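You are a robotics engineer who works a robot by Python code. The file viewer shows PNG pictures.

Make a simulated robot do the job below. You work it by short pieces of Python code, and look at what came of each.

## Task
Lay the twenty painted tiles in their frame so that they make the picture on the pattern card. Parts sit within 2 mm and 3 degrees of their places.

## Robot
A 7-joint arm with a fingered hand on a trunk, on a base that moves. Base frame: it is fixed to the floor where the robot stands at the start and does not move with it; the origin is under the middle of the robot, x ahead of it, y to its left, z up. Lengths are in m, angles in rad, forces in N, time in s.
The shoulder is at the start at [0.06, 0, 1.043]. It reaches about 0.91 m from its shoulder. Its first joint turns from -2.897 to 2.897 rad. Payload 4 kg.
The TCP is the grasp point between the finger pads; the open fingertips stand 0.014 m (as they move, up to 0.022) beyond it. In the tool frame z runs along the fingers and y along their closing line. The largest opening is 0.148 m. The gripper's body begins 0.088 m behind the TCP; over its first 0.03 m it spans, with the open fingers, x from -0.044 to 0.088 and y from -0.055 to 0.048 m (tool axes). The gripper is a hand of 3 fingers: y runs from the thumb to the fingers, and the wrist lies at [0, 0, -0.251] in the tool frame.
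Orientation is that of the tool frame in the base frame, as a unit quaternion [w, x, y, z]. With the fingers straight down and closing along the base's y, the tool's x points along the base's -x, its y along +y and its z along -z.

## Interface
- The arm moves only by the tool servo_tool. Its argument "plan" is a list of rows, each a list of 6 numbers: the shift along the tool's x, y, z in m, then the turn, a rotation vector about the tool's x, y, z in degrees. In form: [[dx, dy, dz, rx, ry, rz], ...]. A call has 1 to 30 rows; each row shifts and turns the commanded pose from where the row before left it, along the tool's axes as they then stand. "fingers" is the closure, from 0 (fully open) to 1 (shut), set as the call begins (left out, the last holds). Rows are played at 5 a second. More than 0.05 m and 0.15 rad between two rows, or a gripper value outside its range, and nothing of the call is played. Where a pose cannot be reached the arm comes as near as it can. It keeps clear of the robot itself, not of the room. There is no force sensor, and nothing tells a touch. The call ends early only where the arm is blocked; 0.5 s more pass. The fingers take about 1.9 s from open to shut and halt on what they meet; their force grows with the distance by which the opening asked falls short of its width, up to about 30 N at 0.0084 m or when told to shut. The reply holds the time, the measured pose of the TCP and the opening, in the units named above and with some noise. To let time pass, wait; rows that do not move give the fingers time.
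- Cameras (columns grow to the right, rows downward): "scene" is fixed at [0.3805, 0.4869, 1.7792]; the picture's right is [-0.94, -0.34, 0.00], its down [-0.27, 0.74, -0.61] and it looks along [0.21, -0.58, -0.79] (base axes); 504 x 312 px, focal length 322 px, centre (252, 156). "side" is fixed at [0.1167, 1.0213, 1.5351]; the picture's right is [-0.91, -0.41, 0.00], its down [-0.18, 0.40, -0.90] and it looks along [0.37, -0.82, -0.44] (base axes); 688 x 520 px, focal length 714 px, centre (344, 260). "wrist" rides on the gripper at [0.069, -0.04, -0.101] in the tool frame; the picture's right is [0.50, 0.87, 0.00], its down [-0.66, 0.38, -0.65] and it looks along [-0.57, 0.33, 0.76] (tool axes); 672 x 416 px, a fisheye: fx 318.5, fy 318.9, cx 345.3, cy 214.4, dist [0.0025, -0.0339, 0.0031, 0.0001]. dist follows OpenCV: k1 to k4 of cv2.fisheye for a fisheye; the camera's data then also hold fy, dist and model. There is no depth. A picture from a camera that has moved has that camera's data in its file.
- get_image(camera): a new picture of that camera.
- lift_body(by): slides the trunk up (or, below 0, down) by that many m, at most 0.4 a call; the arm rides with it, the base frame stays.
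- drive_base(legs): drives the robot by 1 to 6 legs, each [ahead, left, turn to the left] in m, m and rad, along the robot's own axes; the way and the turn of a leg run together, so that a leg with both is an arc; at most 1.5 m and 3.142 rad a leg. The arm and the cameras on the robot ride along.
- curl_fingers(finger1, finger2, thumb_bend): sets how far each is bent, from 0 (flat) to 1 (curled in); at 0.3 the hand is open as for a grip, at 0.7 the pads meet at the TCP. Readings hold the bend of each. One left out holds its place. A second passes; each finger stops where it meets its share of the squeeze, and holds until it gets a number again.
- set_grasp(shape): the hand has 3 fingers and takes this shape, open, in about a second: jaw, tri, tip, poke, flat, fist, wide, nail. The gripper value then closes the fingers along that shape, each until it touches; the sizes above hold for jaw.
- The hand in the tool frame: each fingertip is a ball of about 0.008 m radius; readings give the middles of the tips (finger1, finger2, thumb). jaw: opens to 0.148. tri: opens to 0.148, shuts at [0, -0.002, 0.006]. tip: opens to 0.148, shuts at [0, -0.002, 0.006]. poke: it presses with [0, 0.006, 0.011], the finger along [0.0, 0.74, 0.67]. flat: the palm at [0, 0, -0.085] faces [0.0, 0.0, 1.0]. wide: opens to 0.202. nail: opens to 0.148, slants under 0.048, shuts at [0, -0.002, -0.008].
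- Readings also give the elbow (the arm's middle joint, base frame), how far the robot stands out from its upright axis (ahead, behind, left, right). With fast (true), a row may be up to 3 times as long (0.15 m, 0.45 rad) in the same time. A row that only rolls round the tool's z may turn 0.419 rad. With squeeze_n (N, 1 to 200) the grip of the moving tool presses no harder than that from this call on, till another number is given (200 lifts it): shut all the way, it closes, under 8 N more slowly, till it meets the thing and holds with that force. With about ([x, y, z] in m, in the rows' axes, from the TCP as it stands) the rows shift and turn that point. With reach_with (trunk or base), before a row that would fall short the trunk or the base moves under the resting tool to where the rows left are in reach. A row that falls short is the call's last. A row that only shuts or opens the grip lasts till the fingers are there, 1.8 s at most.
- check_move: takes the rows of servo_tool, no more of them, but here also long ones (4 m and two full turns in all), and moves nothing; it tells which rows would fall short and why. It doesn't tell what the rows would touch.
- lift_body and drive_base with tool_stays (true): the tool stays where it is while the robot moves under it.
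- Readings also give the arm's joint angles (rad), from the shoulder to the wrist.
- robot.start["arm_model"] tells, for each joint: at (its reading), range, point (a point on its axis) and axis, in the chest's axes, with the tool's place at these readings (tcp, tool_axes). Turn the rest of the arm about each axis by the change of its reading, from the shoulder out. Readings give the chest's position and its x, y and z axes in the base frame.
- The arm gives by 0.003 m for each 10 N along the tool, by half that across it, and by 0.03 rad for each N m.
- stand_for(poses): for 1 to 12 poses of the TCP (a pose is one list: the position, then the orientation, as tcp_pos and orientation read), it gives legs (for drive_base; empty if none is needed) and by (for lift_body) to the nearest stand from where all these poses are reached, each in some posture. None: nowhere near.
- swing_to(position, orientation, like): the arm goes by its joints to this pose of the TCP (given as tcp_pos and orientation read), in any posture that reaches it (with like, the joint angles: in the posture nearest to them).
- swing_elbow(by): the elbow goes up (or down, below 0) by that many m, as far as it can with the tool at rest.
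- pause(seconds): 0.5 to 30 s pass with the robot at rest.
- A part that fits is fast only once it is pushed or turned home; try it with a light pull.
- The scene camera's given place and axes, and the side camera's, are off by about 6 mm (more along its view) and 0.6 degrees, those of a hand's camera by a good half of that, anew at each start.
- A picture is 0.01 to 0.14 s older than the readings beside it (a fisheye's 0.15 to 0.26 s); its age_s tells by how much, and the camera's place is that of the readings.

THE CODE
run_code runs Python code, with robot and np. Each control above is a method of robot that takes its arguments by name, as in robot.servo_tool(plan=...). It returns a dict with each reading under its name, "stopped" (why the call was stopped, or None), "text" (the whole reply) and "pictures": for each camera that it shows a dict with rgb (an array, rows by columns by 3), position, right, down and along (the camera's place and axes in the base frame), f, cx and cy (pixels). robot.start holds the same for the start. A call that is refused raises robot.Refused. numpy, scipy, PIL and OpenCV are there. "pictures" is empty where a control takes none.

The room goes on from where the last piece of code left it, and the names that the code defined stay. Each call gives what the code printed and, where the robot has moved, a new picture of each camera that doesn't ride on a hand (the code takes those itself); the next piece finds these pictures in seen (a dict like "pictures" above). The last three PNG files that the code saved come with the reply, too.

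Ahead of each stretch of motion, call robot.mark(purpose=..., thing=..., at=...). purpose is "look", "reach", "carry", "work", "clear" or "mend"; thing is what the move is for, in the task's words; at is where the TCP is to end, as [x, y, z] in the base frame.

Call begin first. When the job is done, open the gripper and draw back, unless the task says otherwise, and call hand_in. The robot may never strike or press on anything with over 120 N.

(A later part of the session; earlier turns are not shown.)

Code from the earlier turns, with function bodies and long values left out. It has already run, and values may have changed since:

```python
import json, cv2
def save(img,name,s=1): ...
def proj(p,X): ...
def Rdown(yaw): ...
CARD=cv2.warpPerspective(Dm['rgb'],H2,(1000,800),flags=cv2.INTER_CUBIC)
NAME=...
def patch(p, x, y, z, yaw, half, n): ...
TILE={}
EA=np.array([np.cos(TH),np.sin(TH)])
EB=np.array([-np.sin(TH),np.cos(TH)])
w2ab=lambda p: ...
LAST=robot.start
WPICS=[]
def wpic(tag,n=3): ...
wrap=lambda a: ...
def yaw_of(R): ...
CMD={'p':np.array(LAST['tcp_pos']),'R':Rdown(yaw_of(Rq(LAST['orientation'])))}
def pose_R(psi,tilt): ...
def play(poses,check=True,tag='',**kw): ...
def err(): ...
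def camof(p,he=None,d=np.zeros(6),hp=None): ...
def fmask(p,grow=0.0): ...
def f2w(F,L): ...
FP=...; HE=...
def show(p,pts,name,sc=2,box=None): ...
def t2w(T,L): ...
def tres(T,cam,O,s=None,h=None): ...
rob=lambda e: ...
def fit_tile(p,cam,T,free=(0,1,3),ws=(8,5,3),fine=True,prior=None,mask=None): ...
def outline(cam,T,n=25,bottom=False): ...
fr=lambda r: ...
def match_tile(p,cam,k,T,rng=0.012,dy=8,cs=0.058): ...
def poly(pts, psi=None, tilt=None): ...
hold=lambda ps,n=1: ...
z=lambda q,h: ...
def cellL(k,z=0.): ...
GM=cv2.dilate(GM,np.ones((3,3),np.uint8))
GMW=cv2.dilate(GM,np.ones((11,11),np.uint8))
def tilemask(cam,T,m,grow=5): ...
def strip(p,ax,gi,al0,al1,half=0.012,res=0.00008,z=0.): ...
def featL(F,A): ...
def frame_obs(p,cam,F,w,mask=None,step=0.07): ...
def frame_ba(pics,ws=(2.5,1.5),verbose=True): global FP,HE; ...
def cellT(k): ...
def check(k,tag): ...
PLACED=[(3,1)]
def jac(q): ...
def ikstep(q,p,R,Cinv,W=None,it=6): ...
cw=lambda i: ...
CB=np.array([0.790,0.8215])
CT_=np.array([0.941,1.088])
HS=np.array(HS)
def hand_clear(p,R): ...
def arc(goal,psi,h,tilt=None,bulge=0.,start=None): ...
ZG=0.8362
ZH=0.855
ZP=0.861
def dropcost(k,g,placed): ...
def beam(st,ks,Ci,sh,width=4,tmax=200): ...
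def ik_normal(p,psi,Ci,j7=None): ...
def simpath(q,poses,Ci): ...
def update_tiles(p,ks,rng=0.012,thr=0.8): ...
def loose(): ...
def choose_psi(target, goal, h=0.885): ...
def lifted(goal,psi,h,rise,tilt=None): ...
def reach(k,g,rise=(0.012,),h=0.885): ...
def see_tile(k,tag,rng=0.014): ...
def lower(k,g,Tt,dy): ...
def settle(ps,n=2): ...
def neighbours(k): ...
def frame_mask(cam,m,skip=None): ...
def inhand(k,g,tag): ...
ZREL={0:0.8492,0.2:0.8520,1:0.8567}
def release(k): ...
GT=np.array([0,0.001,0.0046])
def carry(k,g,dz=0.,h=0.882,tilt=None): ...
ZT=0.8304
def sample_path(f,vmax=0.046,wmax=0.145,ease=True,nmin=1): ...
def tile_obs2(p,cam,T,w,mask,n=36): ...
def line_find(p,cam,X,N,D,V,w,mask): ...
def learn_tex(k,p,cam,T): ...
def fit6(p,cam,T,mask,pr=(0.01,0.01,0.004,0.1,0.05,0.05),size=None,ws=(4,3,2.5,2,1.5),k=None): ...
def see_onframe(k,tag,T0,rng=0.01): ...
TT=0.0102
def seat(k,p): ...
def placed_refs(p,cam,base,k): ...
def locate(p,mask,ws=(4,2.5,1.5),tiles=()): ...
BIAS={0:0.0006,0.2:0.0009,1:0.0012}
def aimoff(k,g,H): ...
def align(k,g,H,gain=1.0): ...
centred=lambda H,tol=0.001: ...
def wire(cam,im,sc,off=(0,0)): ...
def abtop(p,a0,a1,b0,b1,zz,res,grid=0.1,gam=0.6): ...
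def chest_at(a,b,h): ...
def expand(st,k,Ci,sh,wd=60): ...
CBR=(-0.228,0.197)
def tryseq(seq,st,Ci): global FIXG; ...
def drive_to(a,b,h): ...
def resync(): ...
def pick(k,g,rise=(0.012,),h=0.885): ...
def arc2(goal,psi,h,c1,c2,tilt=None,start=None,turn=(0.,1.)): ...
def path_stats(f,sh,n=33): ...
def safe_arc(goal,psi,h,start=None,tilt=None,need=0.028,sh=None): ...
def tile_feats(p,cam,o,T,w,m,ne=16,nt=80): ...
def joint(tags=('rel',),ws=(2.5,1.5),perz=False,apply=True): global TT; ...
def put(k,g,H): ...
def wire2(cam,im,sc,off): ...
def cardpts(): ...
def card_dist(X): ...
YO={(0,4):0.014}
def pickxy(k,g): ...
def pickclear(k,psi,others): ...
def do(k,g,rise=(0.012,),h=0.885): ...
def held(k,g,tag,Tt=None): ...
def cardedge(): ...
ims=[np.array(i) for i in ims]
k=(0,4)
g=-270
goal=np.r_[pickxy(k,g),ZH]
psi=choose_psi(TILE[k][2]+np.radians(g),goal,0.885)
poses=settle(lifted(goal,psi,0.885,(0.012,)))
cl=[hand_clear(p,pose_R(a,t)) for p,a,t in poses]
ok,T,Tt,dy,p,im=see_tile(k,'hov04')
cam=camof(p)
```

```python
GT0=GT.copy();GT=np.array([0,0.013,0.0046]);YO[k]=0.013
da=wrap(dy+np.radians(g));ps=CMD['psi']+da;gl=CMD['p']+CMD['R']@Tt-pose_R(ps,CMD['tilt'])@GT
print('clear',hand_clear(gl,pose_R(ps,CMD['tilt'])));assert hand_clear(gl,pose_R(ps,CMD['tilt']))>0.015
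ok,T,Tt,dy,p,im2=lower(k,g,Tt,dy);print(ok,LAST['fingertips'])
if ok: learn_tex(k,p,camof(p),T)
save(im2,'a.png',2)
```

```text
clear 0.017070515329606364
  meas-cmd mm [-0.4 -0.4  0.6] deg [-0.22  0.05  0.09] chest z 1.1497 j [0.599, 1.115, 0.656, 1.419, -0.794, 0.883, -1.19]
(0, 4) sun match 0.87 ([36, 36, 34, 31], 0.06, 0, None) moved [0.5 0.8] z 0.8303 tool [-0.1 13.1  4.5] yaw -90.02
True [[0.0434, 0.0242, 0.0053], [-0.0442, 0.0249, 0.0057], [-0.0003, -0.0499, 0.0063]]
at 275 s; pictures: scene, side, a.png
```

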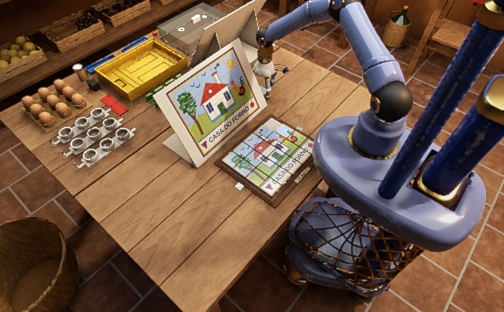

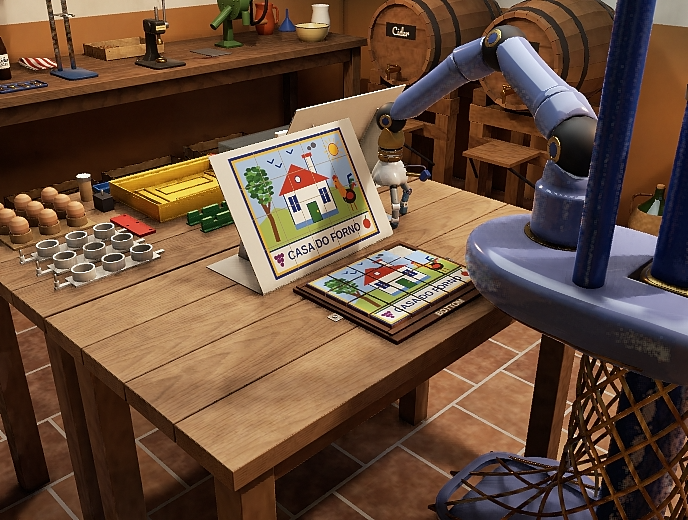

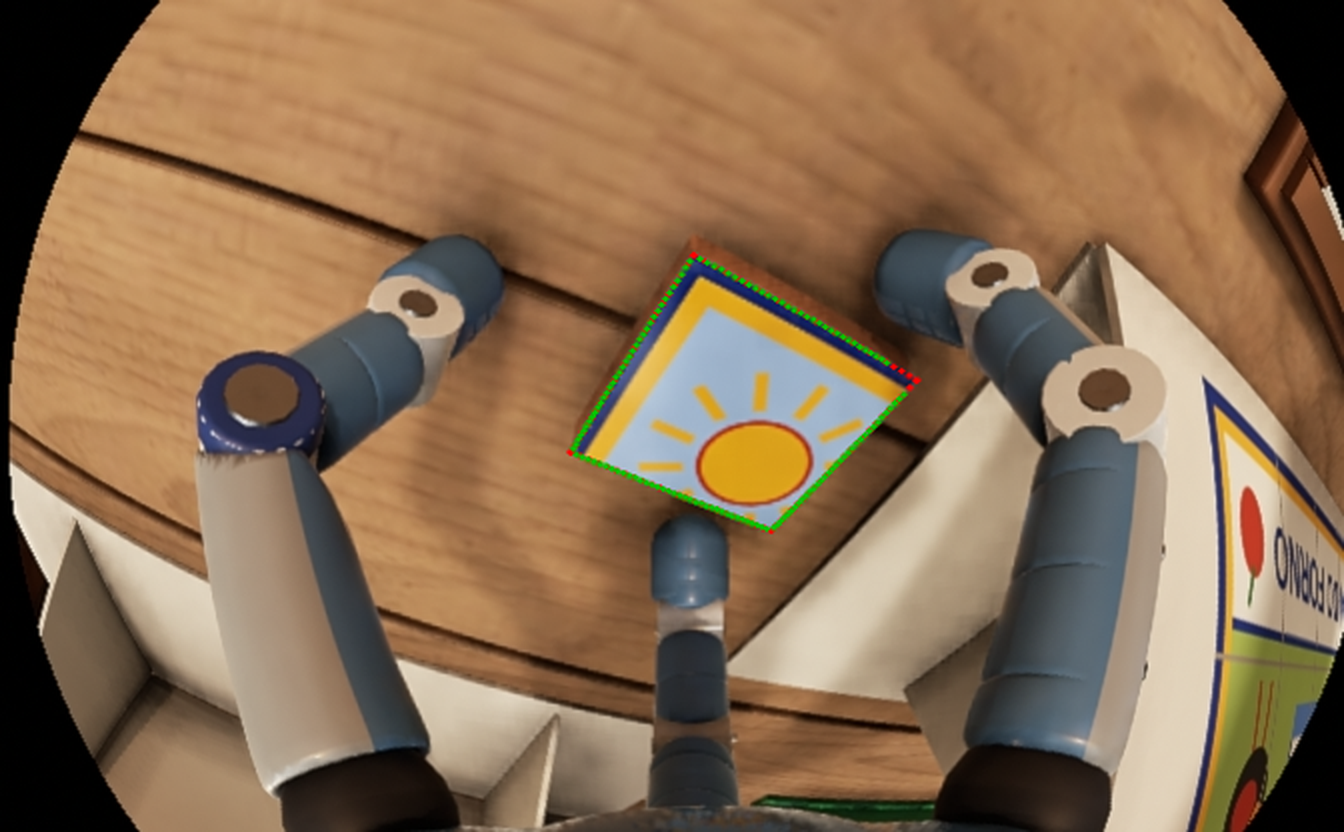

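```python
robot.mark(purpose='carry',thing=NAME[k]+' tile',at=[float(v) for v in f2w(FP,cellL(k,0.02))])
c=(CMD['p'].copy(),CMD['psi'],CMD['tilt'].copy())
r=play([c,c],fingers=1.0,squeeze_n=6);print(r['text'][:400])
p=wpic('gr04');p['mask']=fmask(p,-0.001);cam=camof(p);R,t=p['hp']
U,v=match_tile(p,cam,k,np.r_[TILE[k][:2],ZT,TILE[k][2],0,0],rng=0.012,dy=6,cs=0.06)
T,O,q=fit6(p,cam,U,p['mask'],pr=(0.01,0.01,0.001,0.1,0.02,0.02),k=k);Tt=R.T@(T[:3]-t)
print(v,q,(Tt*1000).round(1),np.degrees([wrap(T[3]-yaw_of(R)),T[4],T[5]]).round(2),LAST['fingertips'],LAST['width'])
im=show(p,[(outline(cam,T),(255,0,0)),(O[:,3:5],(0,200,0))],None,2);save(im,'a.png',1)
```

```text
time_s: 277.7
tcp_pos: [0.7077, -0.569, 0.8345]
orientation: [0.0, 0.209, 0.978, -0.002]
width: 0.0457
shape: jaw
bend: [0.54, 0.53, 0.62]
fingertips: [[0.0328, 0.0181, 0.006], [-0.0351, 0.0196, 0.0058], [-0.0005, -0.0201, 0.006]]
joint angles: [0.599, 1.115, 0.656, 1.419, -0.794, 0.881, -1.19]
elbow: [0.4422, -0.5279, 1.2733]
joints allow a turn about the tool's z of: [5.236, -1.92]
trunk travel 
0.8917807340621948 ([11, 20, 28, 14], 0.09, 299, 0.06) [-1.1 14.5  4. ] [-89.86  -0.21   0.44] [[0.0328, 0.0181, 0.006], [-0.0351, 0.0196, 0.0058], [-0.0005, -0.0201, 0.006]] 0.0457
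at 278 s; pictures: scene, side, a.png
```

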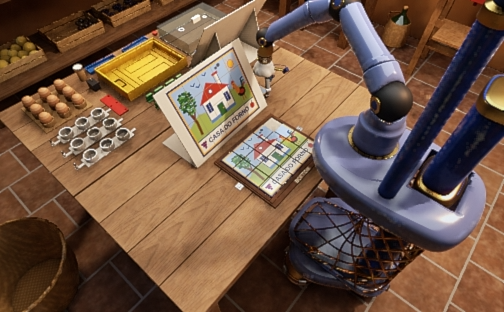

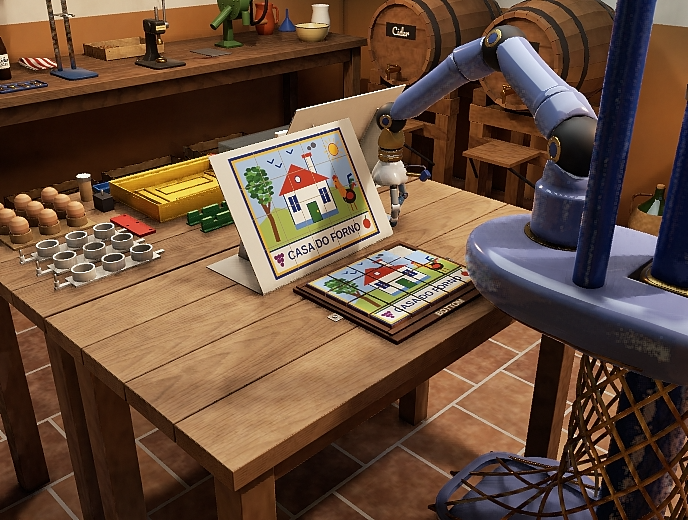

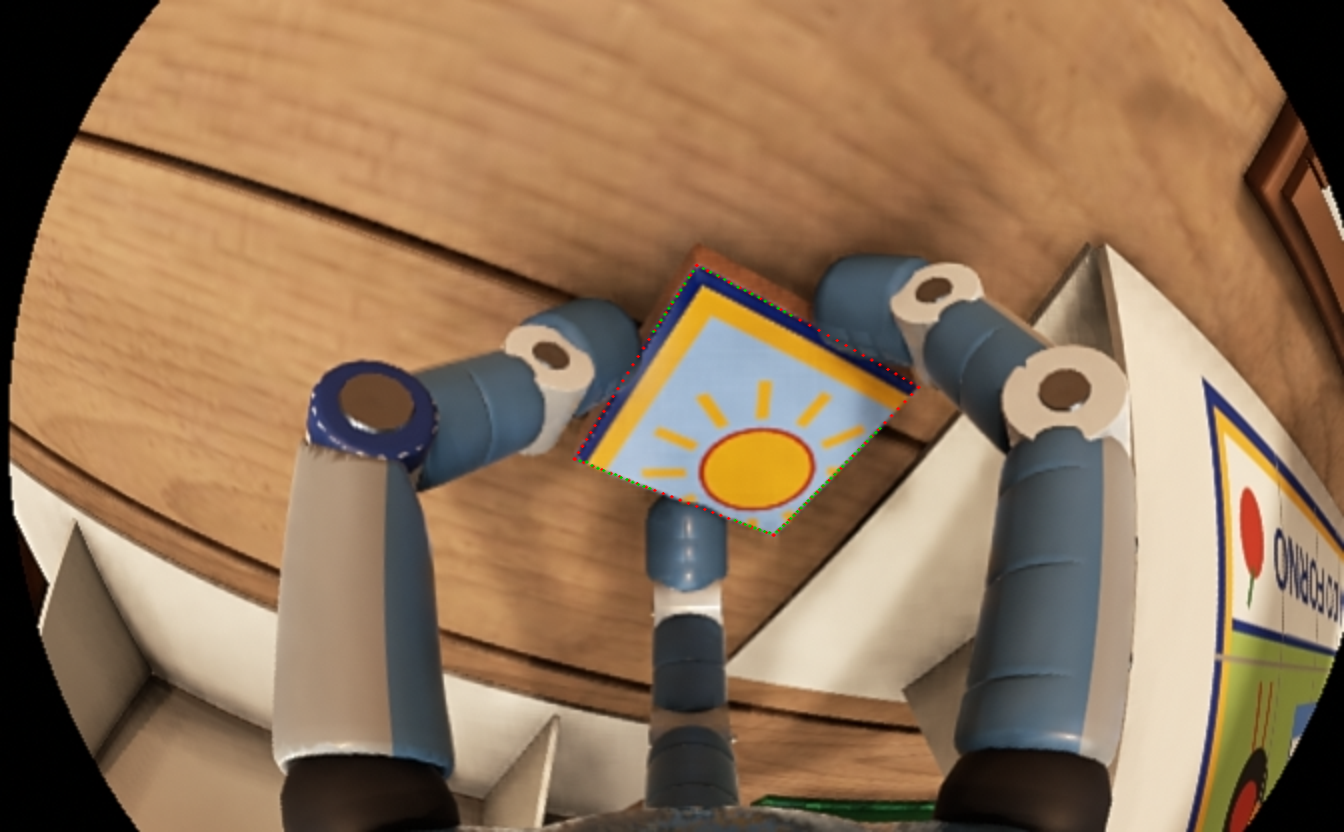

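```python
GM0,GMW0,HS0=GM.copy(),GMW.copy(),HS.copy()
m=np.zeros((416,672),np.uint8)
for poly in ([(642,345),(630,315),(600,297),(560,303),(525,325),(503,350),(430,372),(400,362),(340,365),(308,395),(300,450),(275,770),(280,832),(460,832),(452,760),(425,490),(515,445),(545,455),(585,420),(620,385)],
 [(815,300),(825,270),(860,253),(920,256),(960,262),(990,300),(1045,345),(1100,350),(1130,390),(1140,520),(1110,832),(955,832),(960,720),(1000,450),(940,400),(905,370),(850,350),(820,325)],
 [(645,540),(655,505),(675,497),(728,518),(730,600),(740,832),(645,832)]):
    cv2.fillPoly(m,[(np.array(poly)/2).round().astype(np.int32)],1)
yy,xx=np.mgrid[:416,:672];edge=(np.hypot(xx-345.3,yy-214.4)>325)|(yy>=398)|(yy<2)
GM=(cv2.dilate(m,np.ones((5,5),np.uint8))|edge).astype(GM0.dtype);GMW=(cv2.dilate(m,np.ones((13,13),np.uint8))|edge).astype(GMW0.dtype)
HS=np.vstack([HS0,[[0.024,0.039,0.009,0.007],[-0.026,0.039,0.009,0.007]]])
TH=np.array([-0.001,0.015,0.0042])
tgt=FP['th']+np.radians(g);goal=z(f2w(FP,cellL(k))-Rdown(tgt)@[TH[0],TH[1],0],ZP);psi=choose_psi(tgt,goal,0.882)
poses=settle(lifted(goal,psi,0.882,(0.008,)),2)
cl=[hand_clear(p_,pose_R(a,t)) for p_,a,t in poses]
print(np.degrees(psi-FP['th']),(np.array(cl)*1000).round(1));print(np.array([np.r_[w2ab(p_[:2]),p_[2],np.degrees(a-FP['th'])] for p_,a,t in poses]).round(3))
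assert min(cl)>0.0165
play(poses,fingers=1.0,squeeze_n=6);err()
H=held(k,g,'ov04',TH);print(H['ok']);save(H['im'],'a.png',2)
```

```text
89.99999999999999 [17.1 26.9 43.4 33.9 28.  30.4 28.8 40.8 46.5 30.  31.1 34.5 36.3 33.6 30.9 30.9 30.9]
[[ 0.86  -0.292  0.842 -3.891]
 [ 0.852 -0.3    0.862 -1.339]
 [ 0.829 -0.316  0.872  6.845]
 [ 0.81  -0.322  0.876 15.028]
 [ 0.793 -0.318  0.879 23.212]
 [ 0.779 -0.308  0.88  31.396]
 [ 0.767 -0.291  0.882 39.579]
 [ 0.756 -0.27   0.883 47.763]
 [ 0.747 -0.246  0.883 55.947]
 [ 0.739 -0.221  0.884 64.13 ]
 [ 0.731 -0.196  0.884 72.314]
 [ 0.723 -0.173  0.882 80.498]
 [ 0.717 -0.157  0.877 87.045]
 [ 0.714 -0.15   0.866 89.989]
 [ 0.714 -0.15   0.861 90.   ]
 [ 0.714 -0.15   0.861 90.   ]
 [ 0.714 -0.15   0.861 90.   ]]
  meas-cmd mm [-0.6 -1.2  1.2] deg [ 0.    0.   -0.29] chest z 1.1495 j [0.667, 0.937, 0.937, 2.094, -1.171, 0.785, -2.082]
(0, 4) frame (6, 0.12, 257, 0.19, [1.0, 0.3, -0.2, 0.1, 0.3, -0.5]) tile 0.88 ([20, 19, 32, 17], 0.11, 366, 0.08) 
   off mm [ 0.95 -0.16 26.25] yaw -0.16 tilt [-0.7 -0.3] tool [-1.3 15.2  4.6] hand z 0.8611 w 0.0451
True
at 281 s; pictures: scene, side, a.png
```

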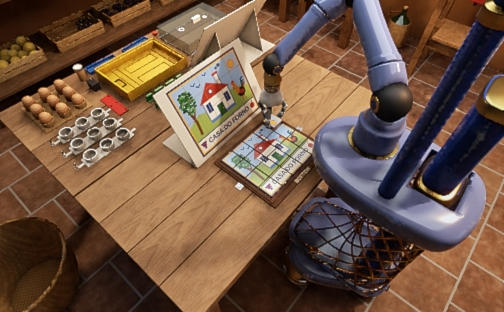

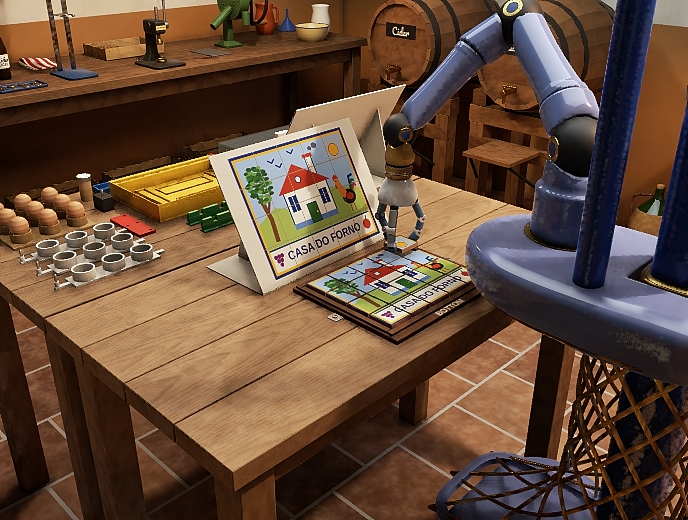

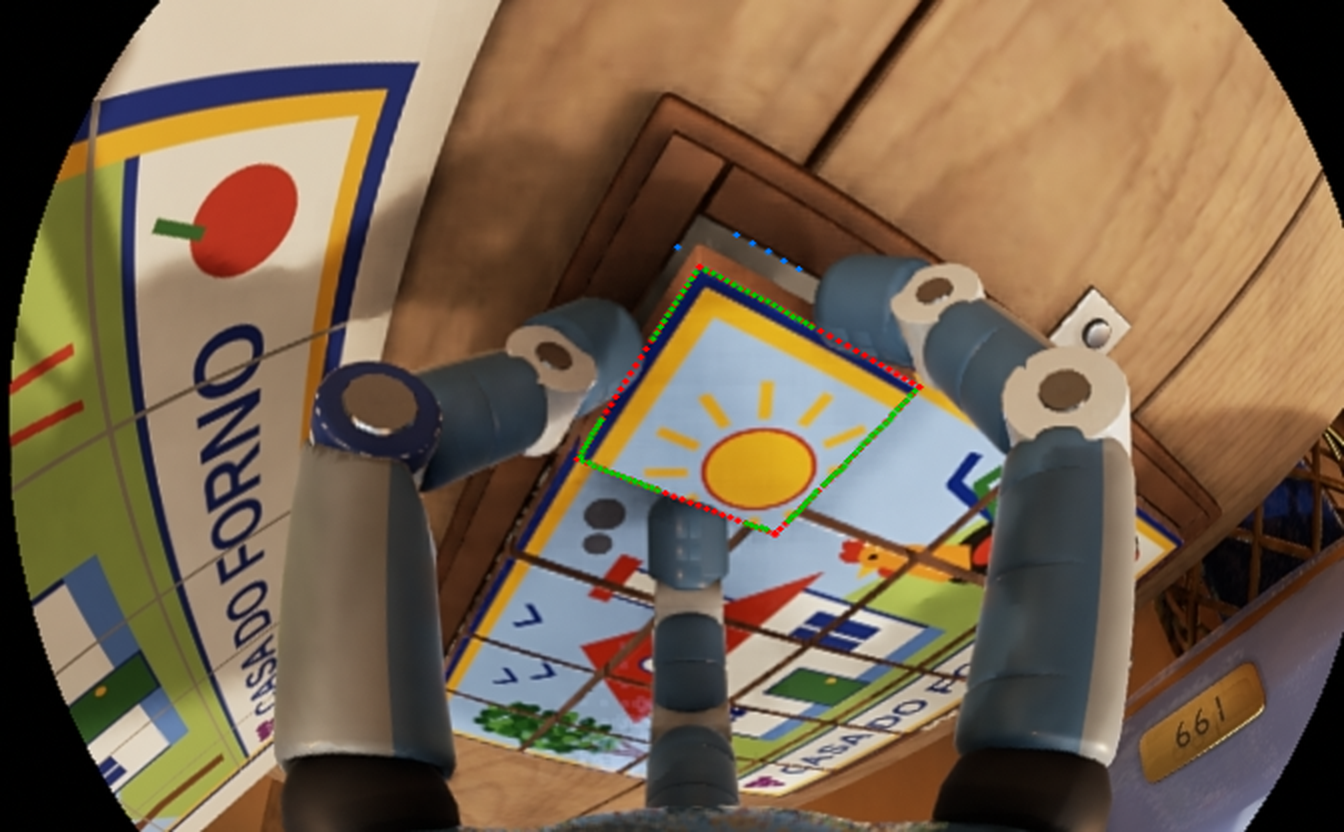

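```python
BIAS0=dict(BIAS);BIAS[1]=0.0009
good,H=put(k,g,H)
BIAS.update(BIAS0);print(good)
```

```text
meas-cmd mm [-1.   0.2  1.6] deg [-0.07  0.09  0.06] chest z 1.1495 j [0.658, 0.946, 0.927, 2.096, -1.185, 0.777, -2.077]
(0, 4) frame (5, 0.02, 261, 0.19, [1.0, 0.2, -0.5, 0.0, 0.0, -0.5]) tile 0.88 ([21, 20, 28, 17], 0.12, 371, 0.08) 
   off mm [ 0.59  0.38 21.49] yaw 0.28 tilt [-0.7 -0.2] tool [-1.3 15.2  4.6] hand z 0.8563 w 0.0451
   aim error [-0.31  0.38]
(0, 4) frame (0, None, 312, 0.17, [1.0, 0.2, -0.4, 0.1, 0.1, -0.4]) tile 0.9 ([36, 36, 31, 22], 0.07, 363, 0.09) 
   off mm [ 0.1  -0.2  10.13] yaw -0.36 tilt [0. 0.] tool [-0.7 15.5 16.3] hand z 0.8567
   t 284.1 SEATED
   seat (array([ 0.25, -0.4 ]), np.float64(-0.33))
True
at 284 s; pictures: scene, side, a.png
```

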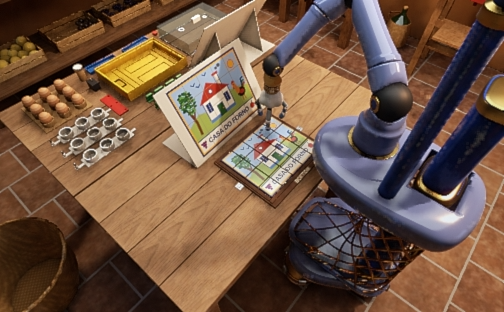

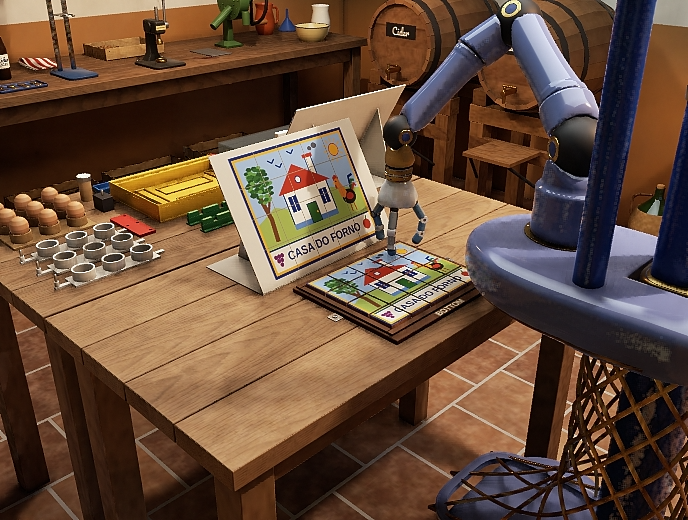

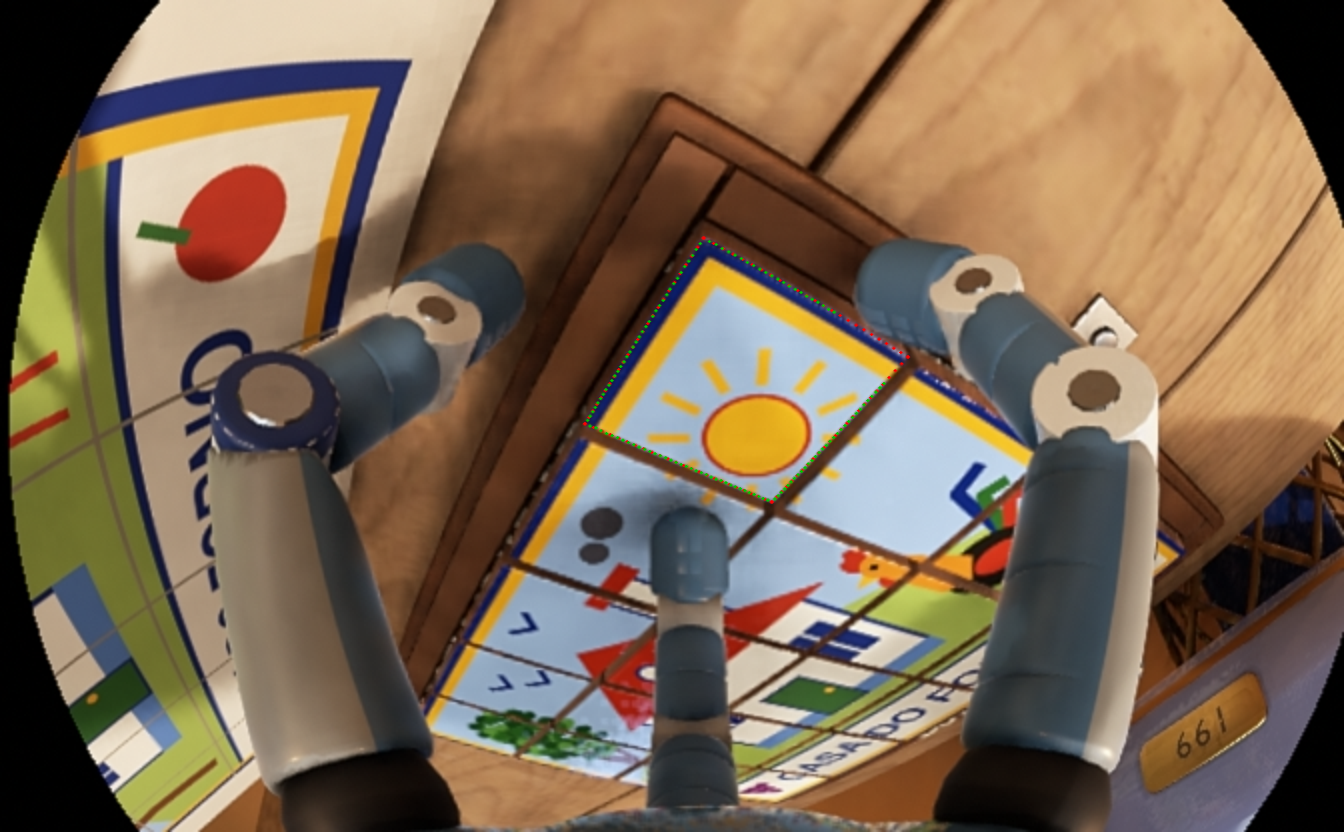

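```python
GM,GMW,HS,GT=GM0,GMW0,HS0,GT0
xy=EA*0.665+EB*(-0.17);goal=np.r_[xy,0.985]
p0=CMD['p'].copy();a0=CMD['psi'];t0=CMD['tilt'].copy()
def f(s):
    q=p0+(goal-p0)*s;u=s*s*(3-2*s);q[:2]=p0[:2]+(goal[:2]-p0[:2])*u
    return q,a0,t0
poses=settle(sample_path(f,vmax=0.035),2)
print((np.array([hand_clear(p_,pose_R(a,t)) for p_,a,t in poses])*1000).round(1))
robot.mark(purpose='clear',thing='finished tile picture',at=[float(v) for v in goal])
r=play(poses,fingers=0.0);err();print(LAST['width'],LAST['time_s'])
p=wpic('final');p['mask']=fmask(p,0.0);cam=camof(p)
save(show(p,[(outline(cam,cellT(kk)),(255,0,0)) for kk in PLACED],None,2),'a.png',1)
```

```text
[ 38.3  60.5  84.8 108.9 126.3 133.4 135.2 135.2 135.2]
  meas-cmd mm [-0.9  1.2  1.3] deg [-0.07  0.09  0.06] chest z 1.1491 j [1.047, 0.656, 1.347, 2.246, -0.841, 0.929, -2.302]
0.1475 286.1
at 286 s; pictures: scene, side, a.png
```

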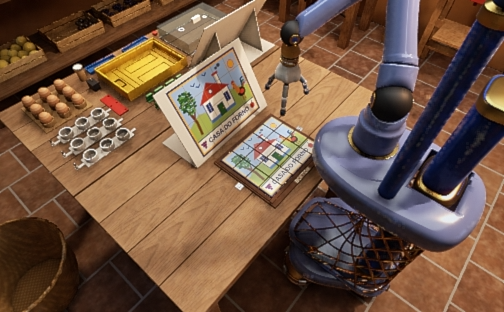

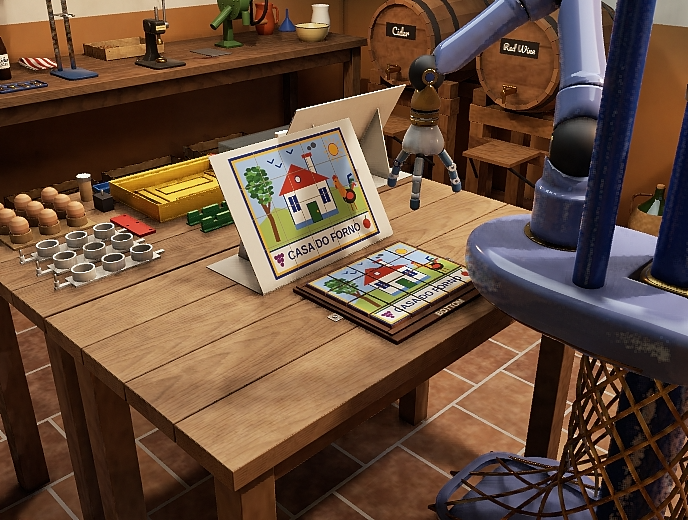

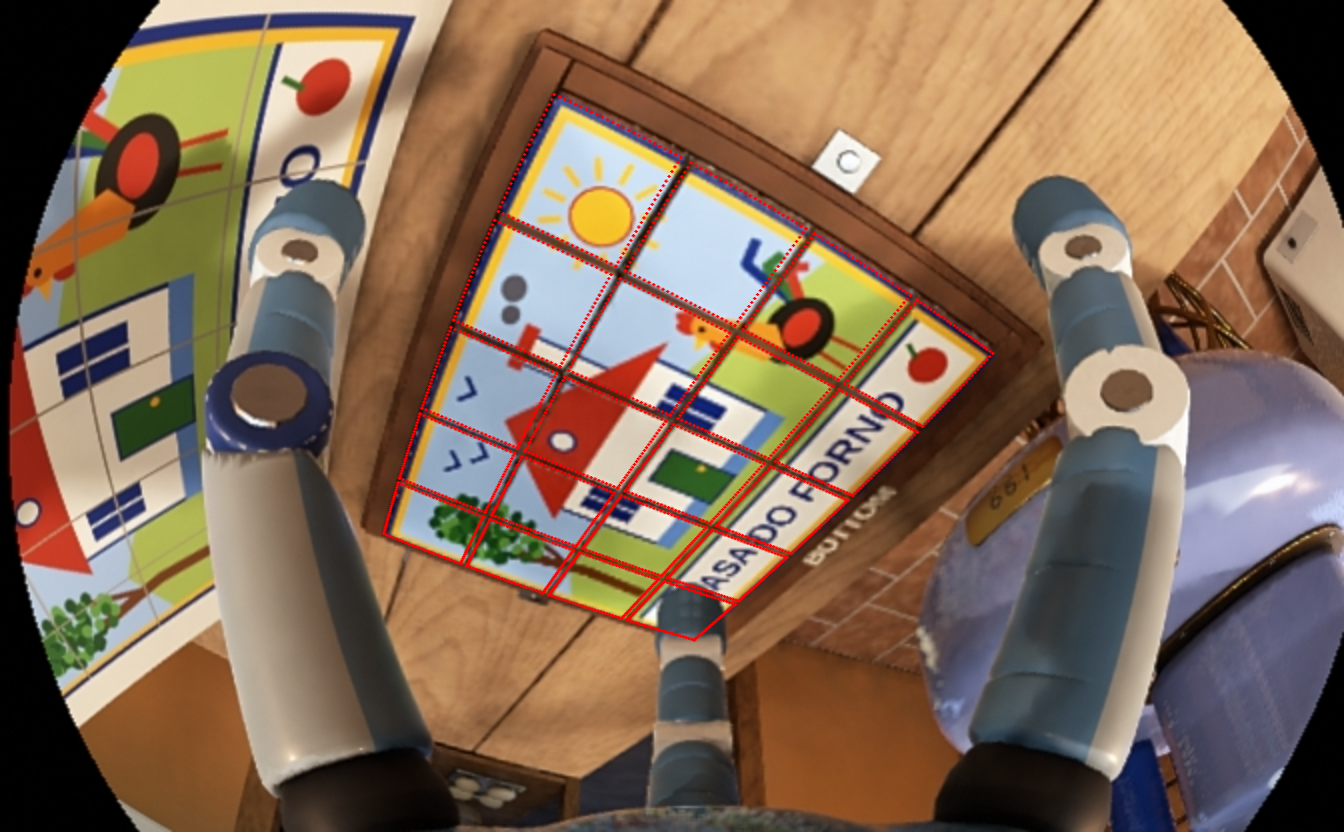

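```python
base=p['mask'];p['fmask']=frame_mask(cam,base)
cam2,OF,qf=locate(p,p['fmask'],tiles=placed_refs(p,cam,base,None));print(qf)
joint(apply=True)
cam2=camof(p,HE,p['d'])
ctr=f2w(FP,(cellL((0,0))+cellL((3,4)))/2)
im=patch(cam2,ctr[0],ctr[1],FP['z']+TT,FP['th'],0.175,900)
save(np.clip(im,0,255).astype(np.uint8),'a.png',1)
print(type(CARD),getattr(CARD,'shape',None))
try: save(np.clip(CARD,0,255).astype(np.uint8),'b.png',1)
except Exception as e: print(e)
```

```text
(0, None, 0, None, [0.0, 0.0, 0.0, 0.0, 0.0, 0.0])
TT 0.010546969463052003
(3, 1) ASA [ 0.17 -0.08 10.55] 0.39 res 0.25 0.18 976
(2, 3) right wall [ 0.11  0.14 10.56] -0.03 res 0.34 0.11 1851
(3, 2) DO F [-0.74 -0.01 10.55] 0.16 res 0.33 0.15 1076
(2, 4) rooster [-0.28 -0.51 10.54] 0.1 res 0.26 0.14 821
(0, 2) bird and roof top [-0.33  0.88 10.56] 0.02 res 0.4 0.13 1386
(1, 0) tree crown [-0.07  0.09 10.54] 0.29 res 0.3 0.2 1150
(2, 0) tree trunk [-0.17  0.7  10.55] -0.02 res 0.33 0.14 708
(3, 4) apple [-0.55  0.17 10.54] 0.35 res 0.27 0.21 327
(2, 1) left wall [ 0.56  0.3  10.55] 0.41 res 0.3 0.13 862
(1, 3) right roof [ 0.86  0.16 10.54] -0.29 res 0.37 0.15 1115
(3, 3) ORN [-0.54  0.21 10.55] 0.59 res 0.25 0.15 354
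(1, 1) left roof [-0.13  0.1  10.54] -0.33 res 0.38 0.15 606
(0, 0) tree top [-0.42  0.47 10.55] -0.02 res 0.3 0.13 436
(0, 3) smoke [-0.24 -0.07 10.55] 0.22 res 0.33 0.13 773
(1, 2) middle roof [-0.03  0.32 10.55] -0.41 res 0.3 0.14 445
(2, 2) door [-0.34  0.04 10.54] 0.45 res 0.24 0.13 235
(3, 0) grapes [-0.14 -0.09 10.55] 0.03 res 0.09 0.12 159
(0, 1) two birds [-0.39  0.27 10.55] 0.33 res 0.24 0.12 140
(1, 4) rooster tail [-0.25  0.39 10.55] -0.03 res 0.17 0.11 275
(0, 4) sun [ 0.3  -0.31 10.55] -0.34 res 0.12 0.07 147
<class 'numpy.ndarray'> (800, 1000, 3)
at 286 s; pictures: a.png, b.png
```

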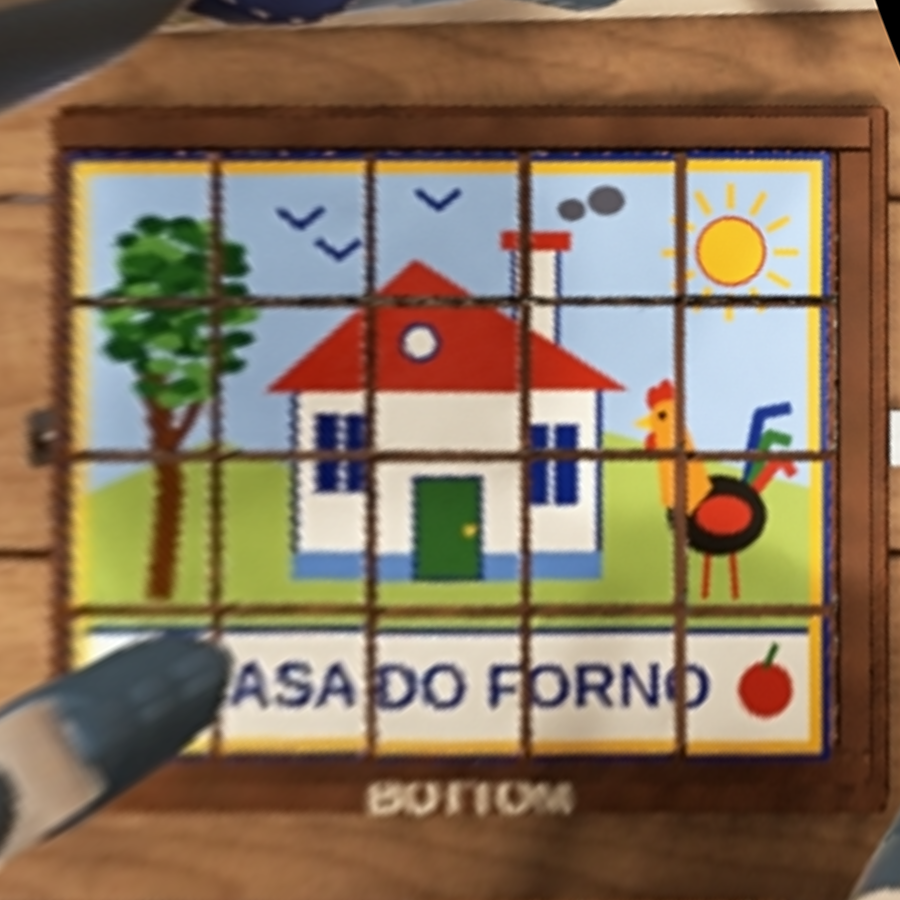

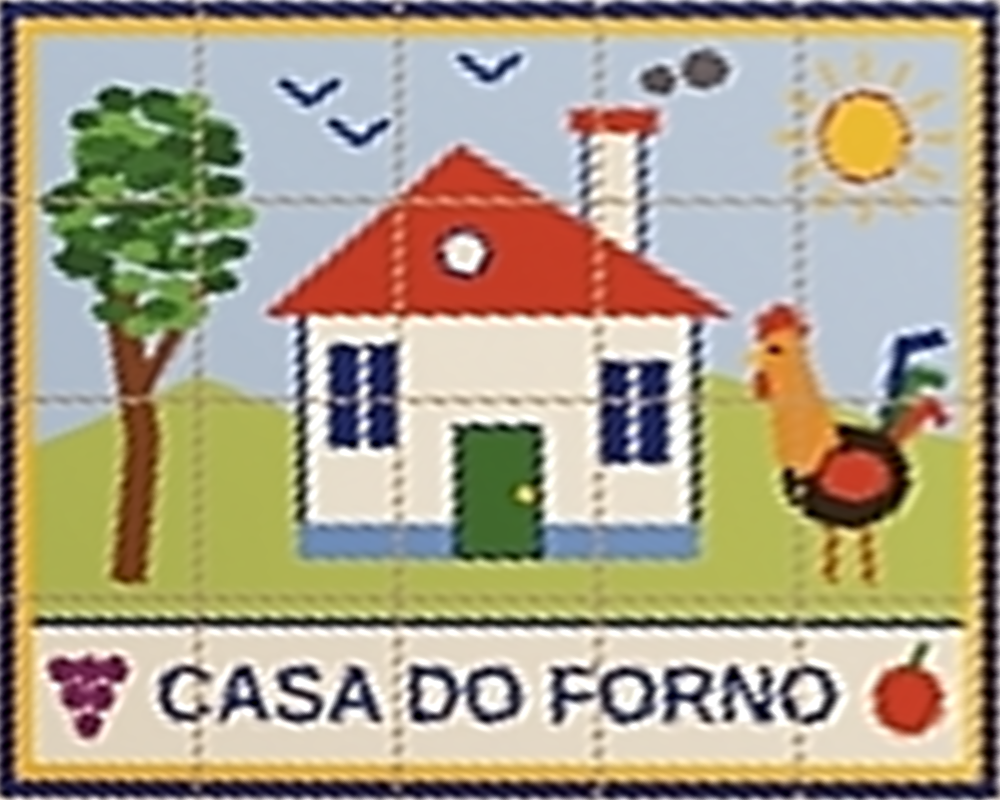

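```python
joint(perz=True,apply=False)
s=robot.get_image(camera='side')['pictures']['side']['rgb']
save(cv2.resize(s[110:360,190:500],None,fx=4,fy=4,interpolation=cv2.INTER_CUBIC),'a.png',1)
```

```text
TT 0.010482981105172836
(3, 1) ASA [ 0.17 -0.08 10.57] 0.4 res 0.25 0.17 972
(2, 3) right wall [ 0.09  0.14 10.59] -0.03 res 0.36 0.1 1851
(3, 2) DO F [-0.75 -0.01 10.6 ] 0.15 res 0.34 0.14 1073
(2, 4) rooster [-0.27 -0.51 10.52] 0.09 res 0.25 0.14 823
(0, 2) bird and roof top [-0.33  0.9  10.59] 0.02 res 0.37 0.12 1380
(1, 0) tree crown [-0.05  0.09 10.44] 0.28 res 0.27 0.2 1152
(2, 0) tree trunk [-0.18  0.7  10.52] -0.03 res 0.33 0.14 710
(3, 4) apple [-0.48  0.08 10.33] 0.29 res 0.19 0.23 328
(2, 1) left wall [ 0.56  0.28 10.54] 0.41 res 0.29 0.12 863
(1, 3) right roof [ 0.85  0.16 10.51] -0.28 res 0.36 0.15 1115
(3, 3) ORN [-0.55  0.2  10.59] 0.59 res 0.25 0.16 354
(1, 1) left roof [-0.11  0.09 10.47] -0.32 res 0.35 0.17 605
(0, 0) tree top [-0.42  0.46 10.52] -0.02 res 0.31 0.13 436
(0, 3) smoke [-0.25 -0.07 10.51] 0.22 res 0.33 0.13 773
(1, 2) middle roof [-0.03  0.3  10.5 ] -0.41 res 0.28 0.15 444
(2, 2) door [-0.3  -0.1  10.34] 0.5 res 0.17 0.17 235
(3, 0) grapes [-0.14 -0.11 10.53] 0.03 res 0.1 0.13 159
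(0, 1) two birds [-0.29  0.1  10.26] 0.33 res 0.27 0.15 140
(1, 4) rooster tail [-0.21  0.42 10.46] -0.03 res 0.15 0.11 275
(0, 4) sun [ 0.19 -0.13 10.22] -0.34 res 0.06 0.08 147
at 286 s; pictures: a.png
```

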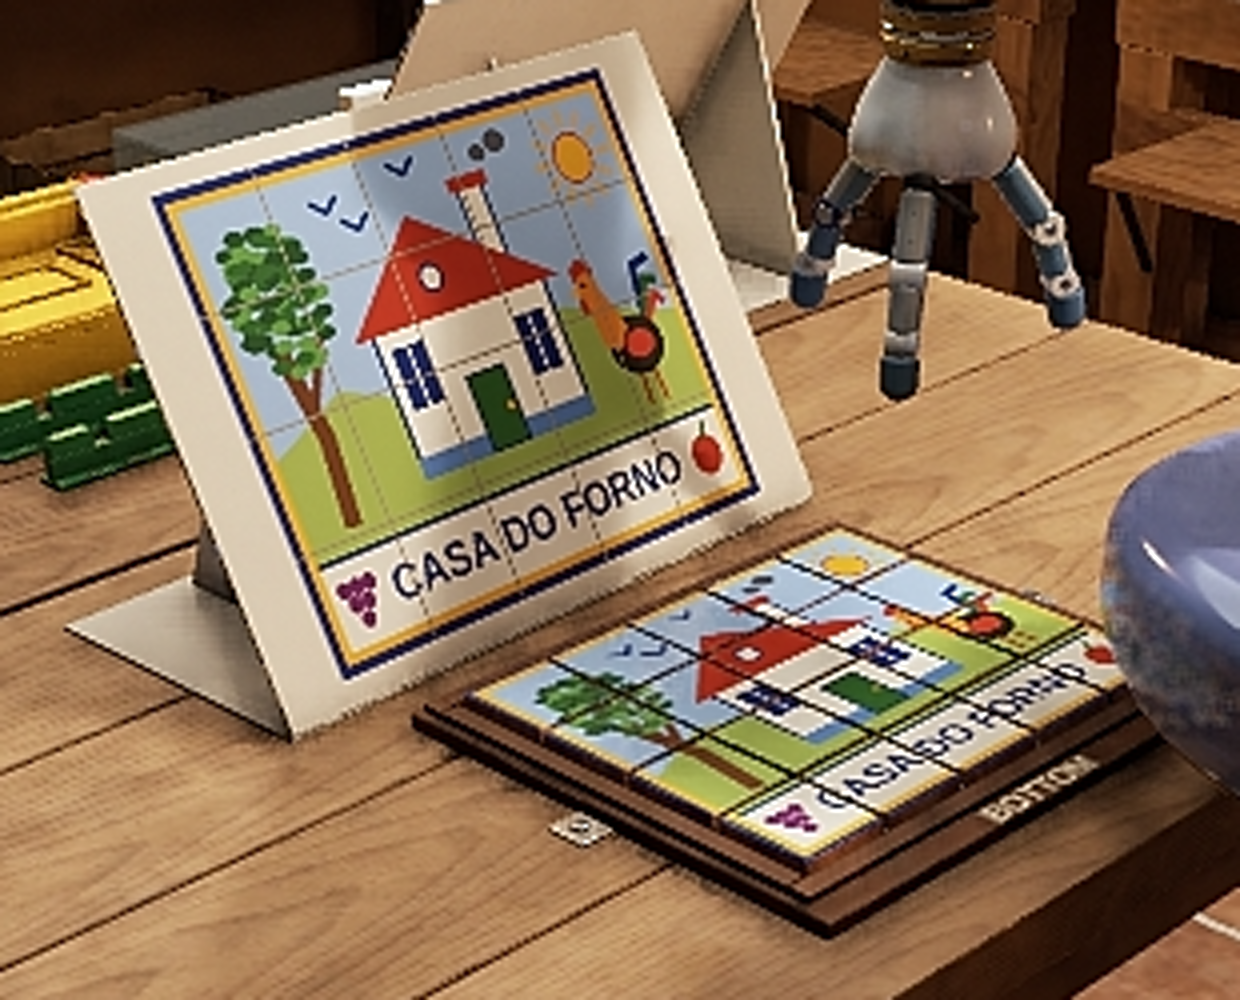

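Request:
hand_in()

```text
Handed in.
```

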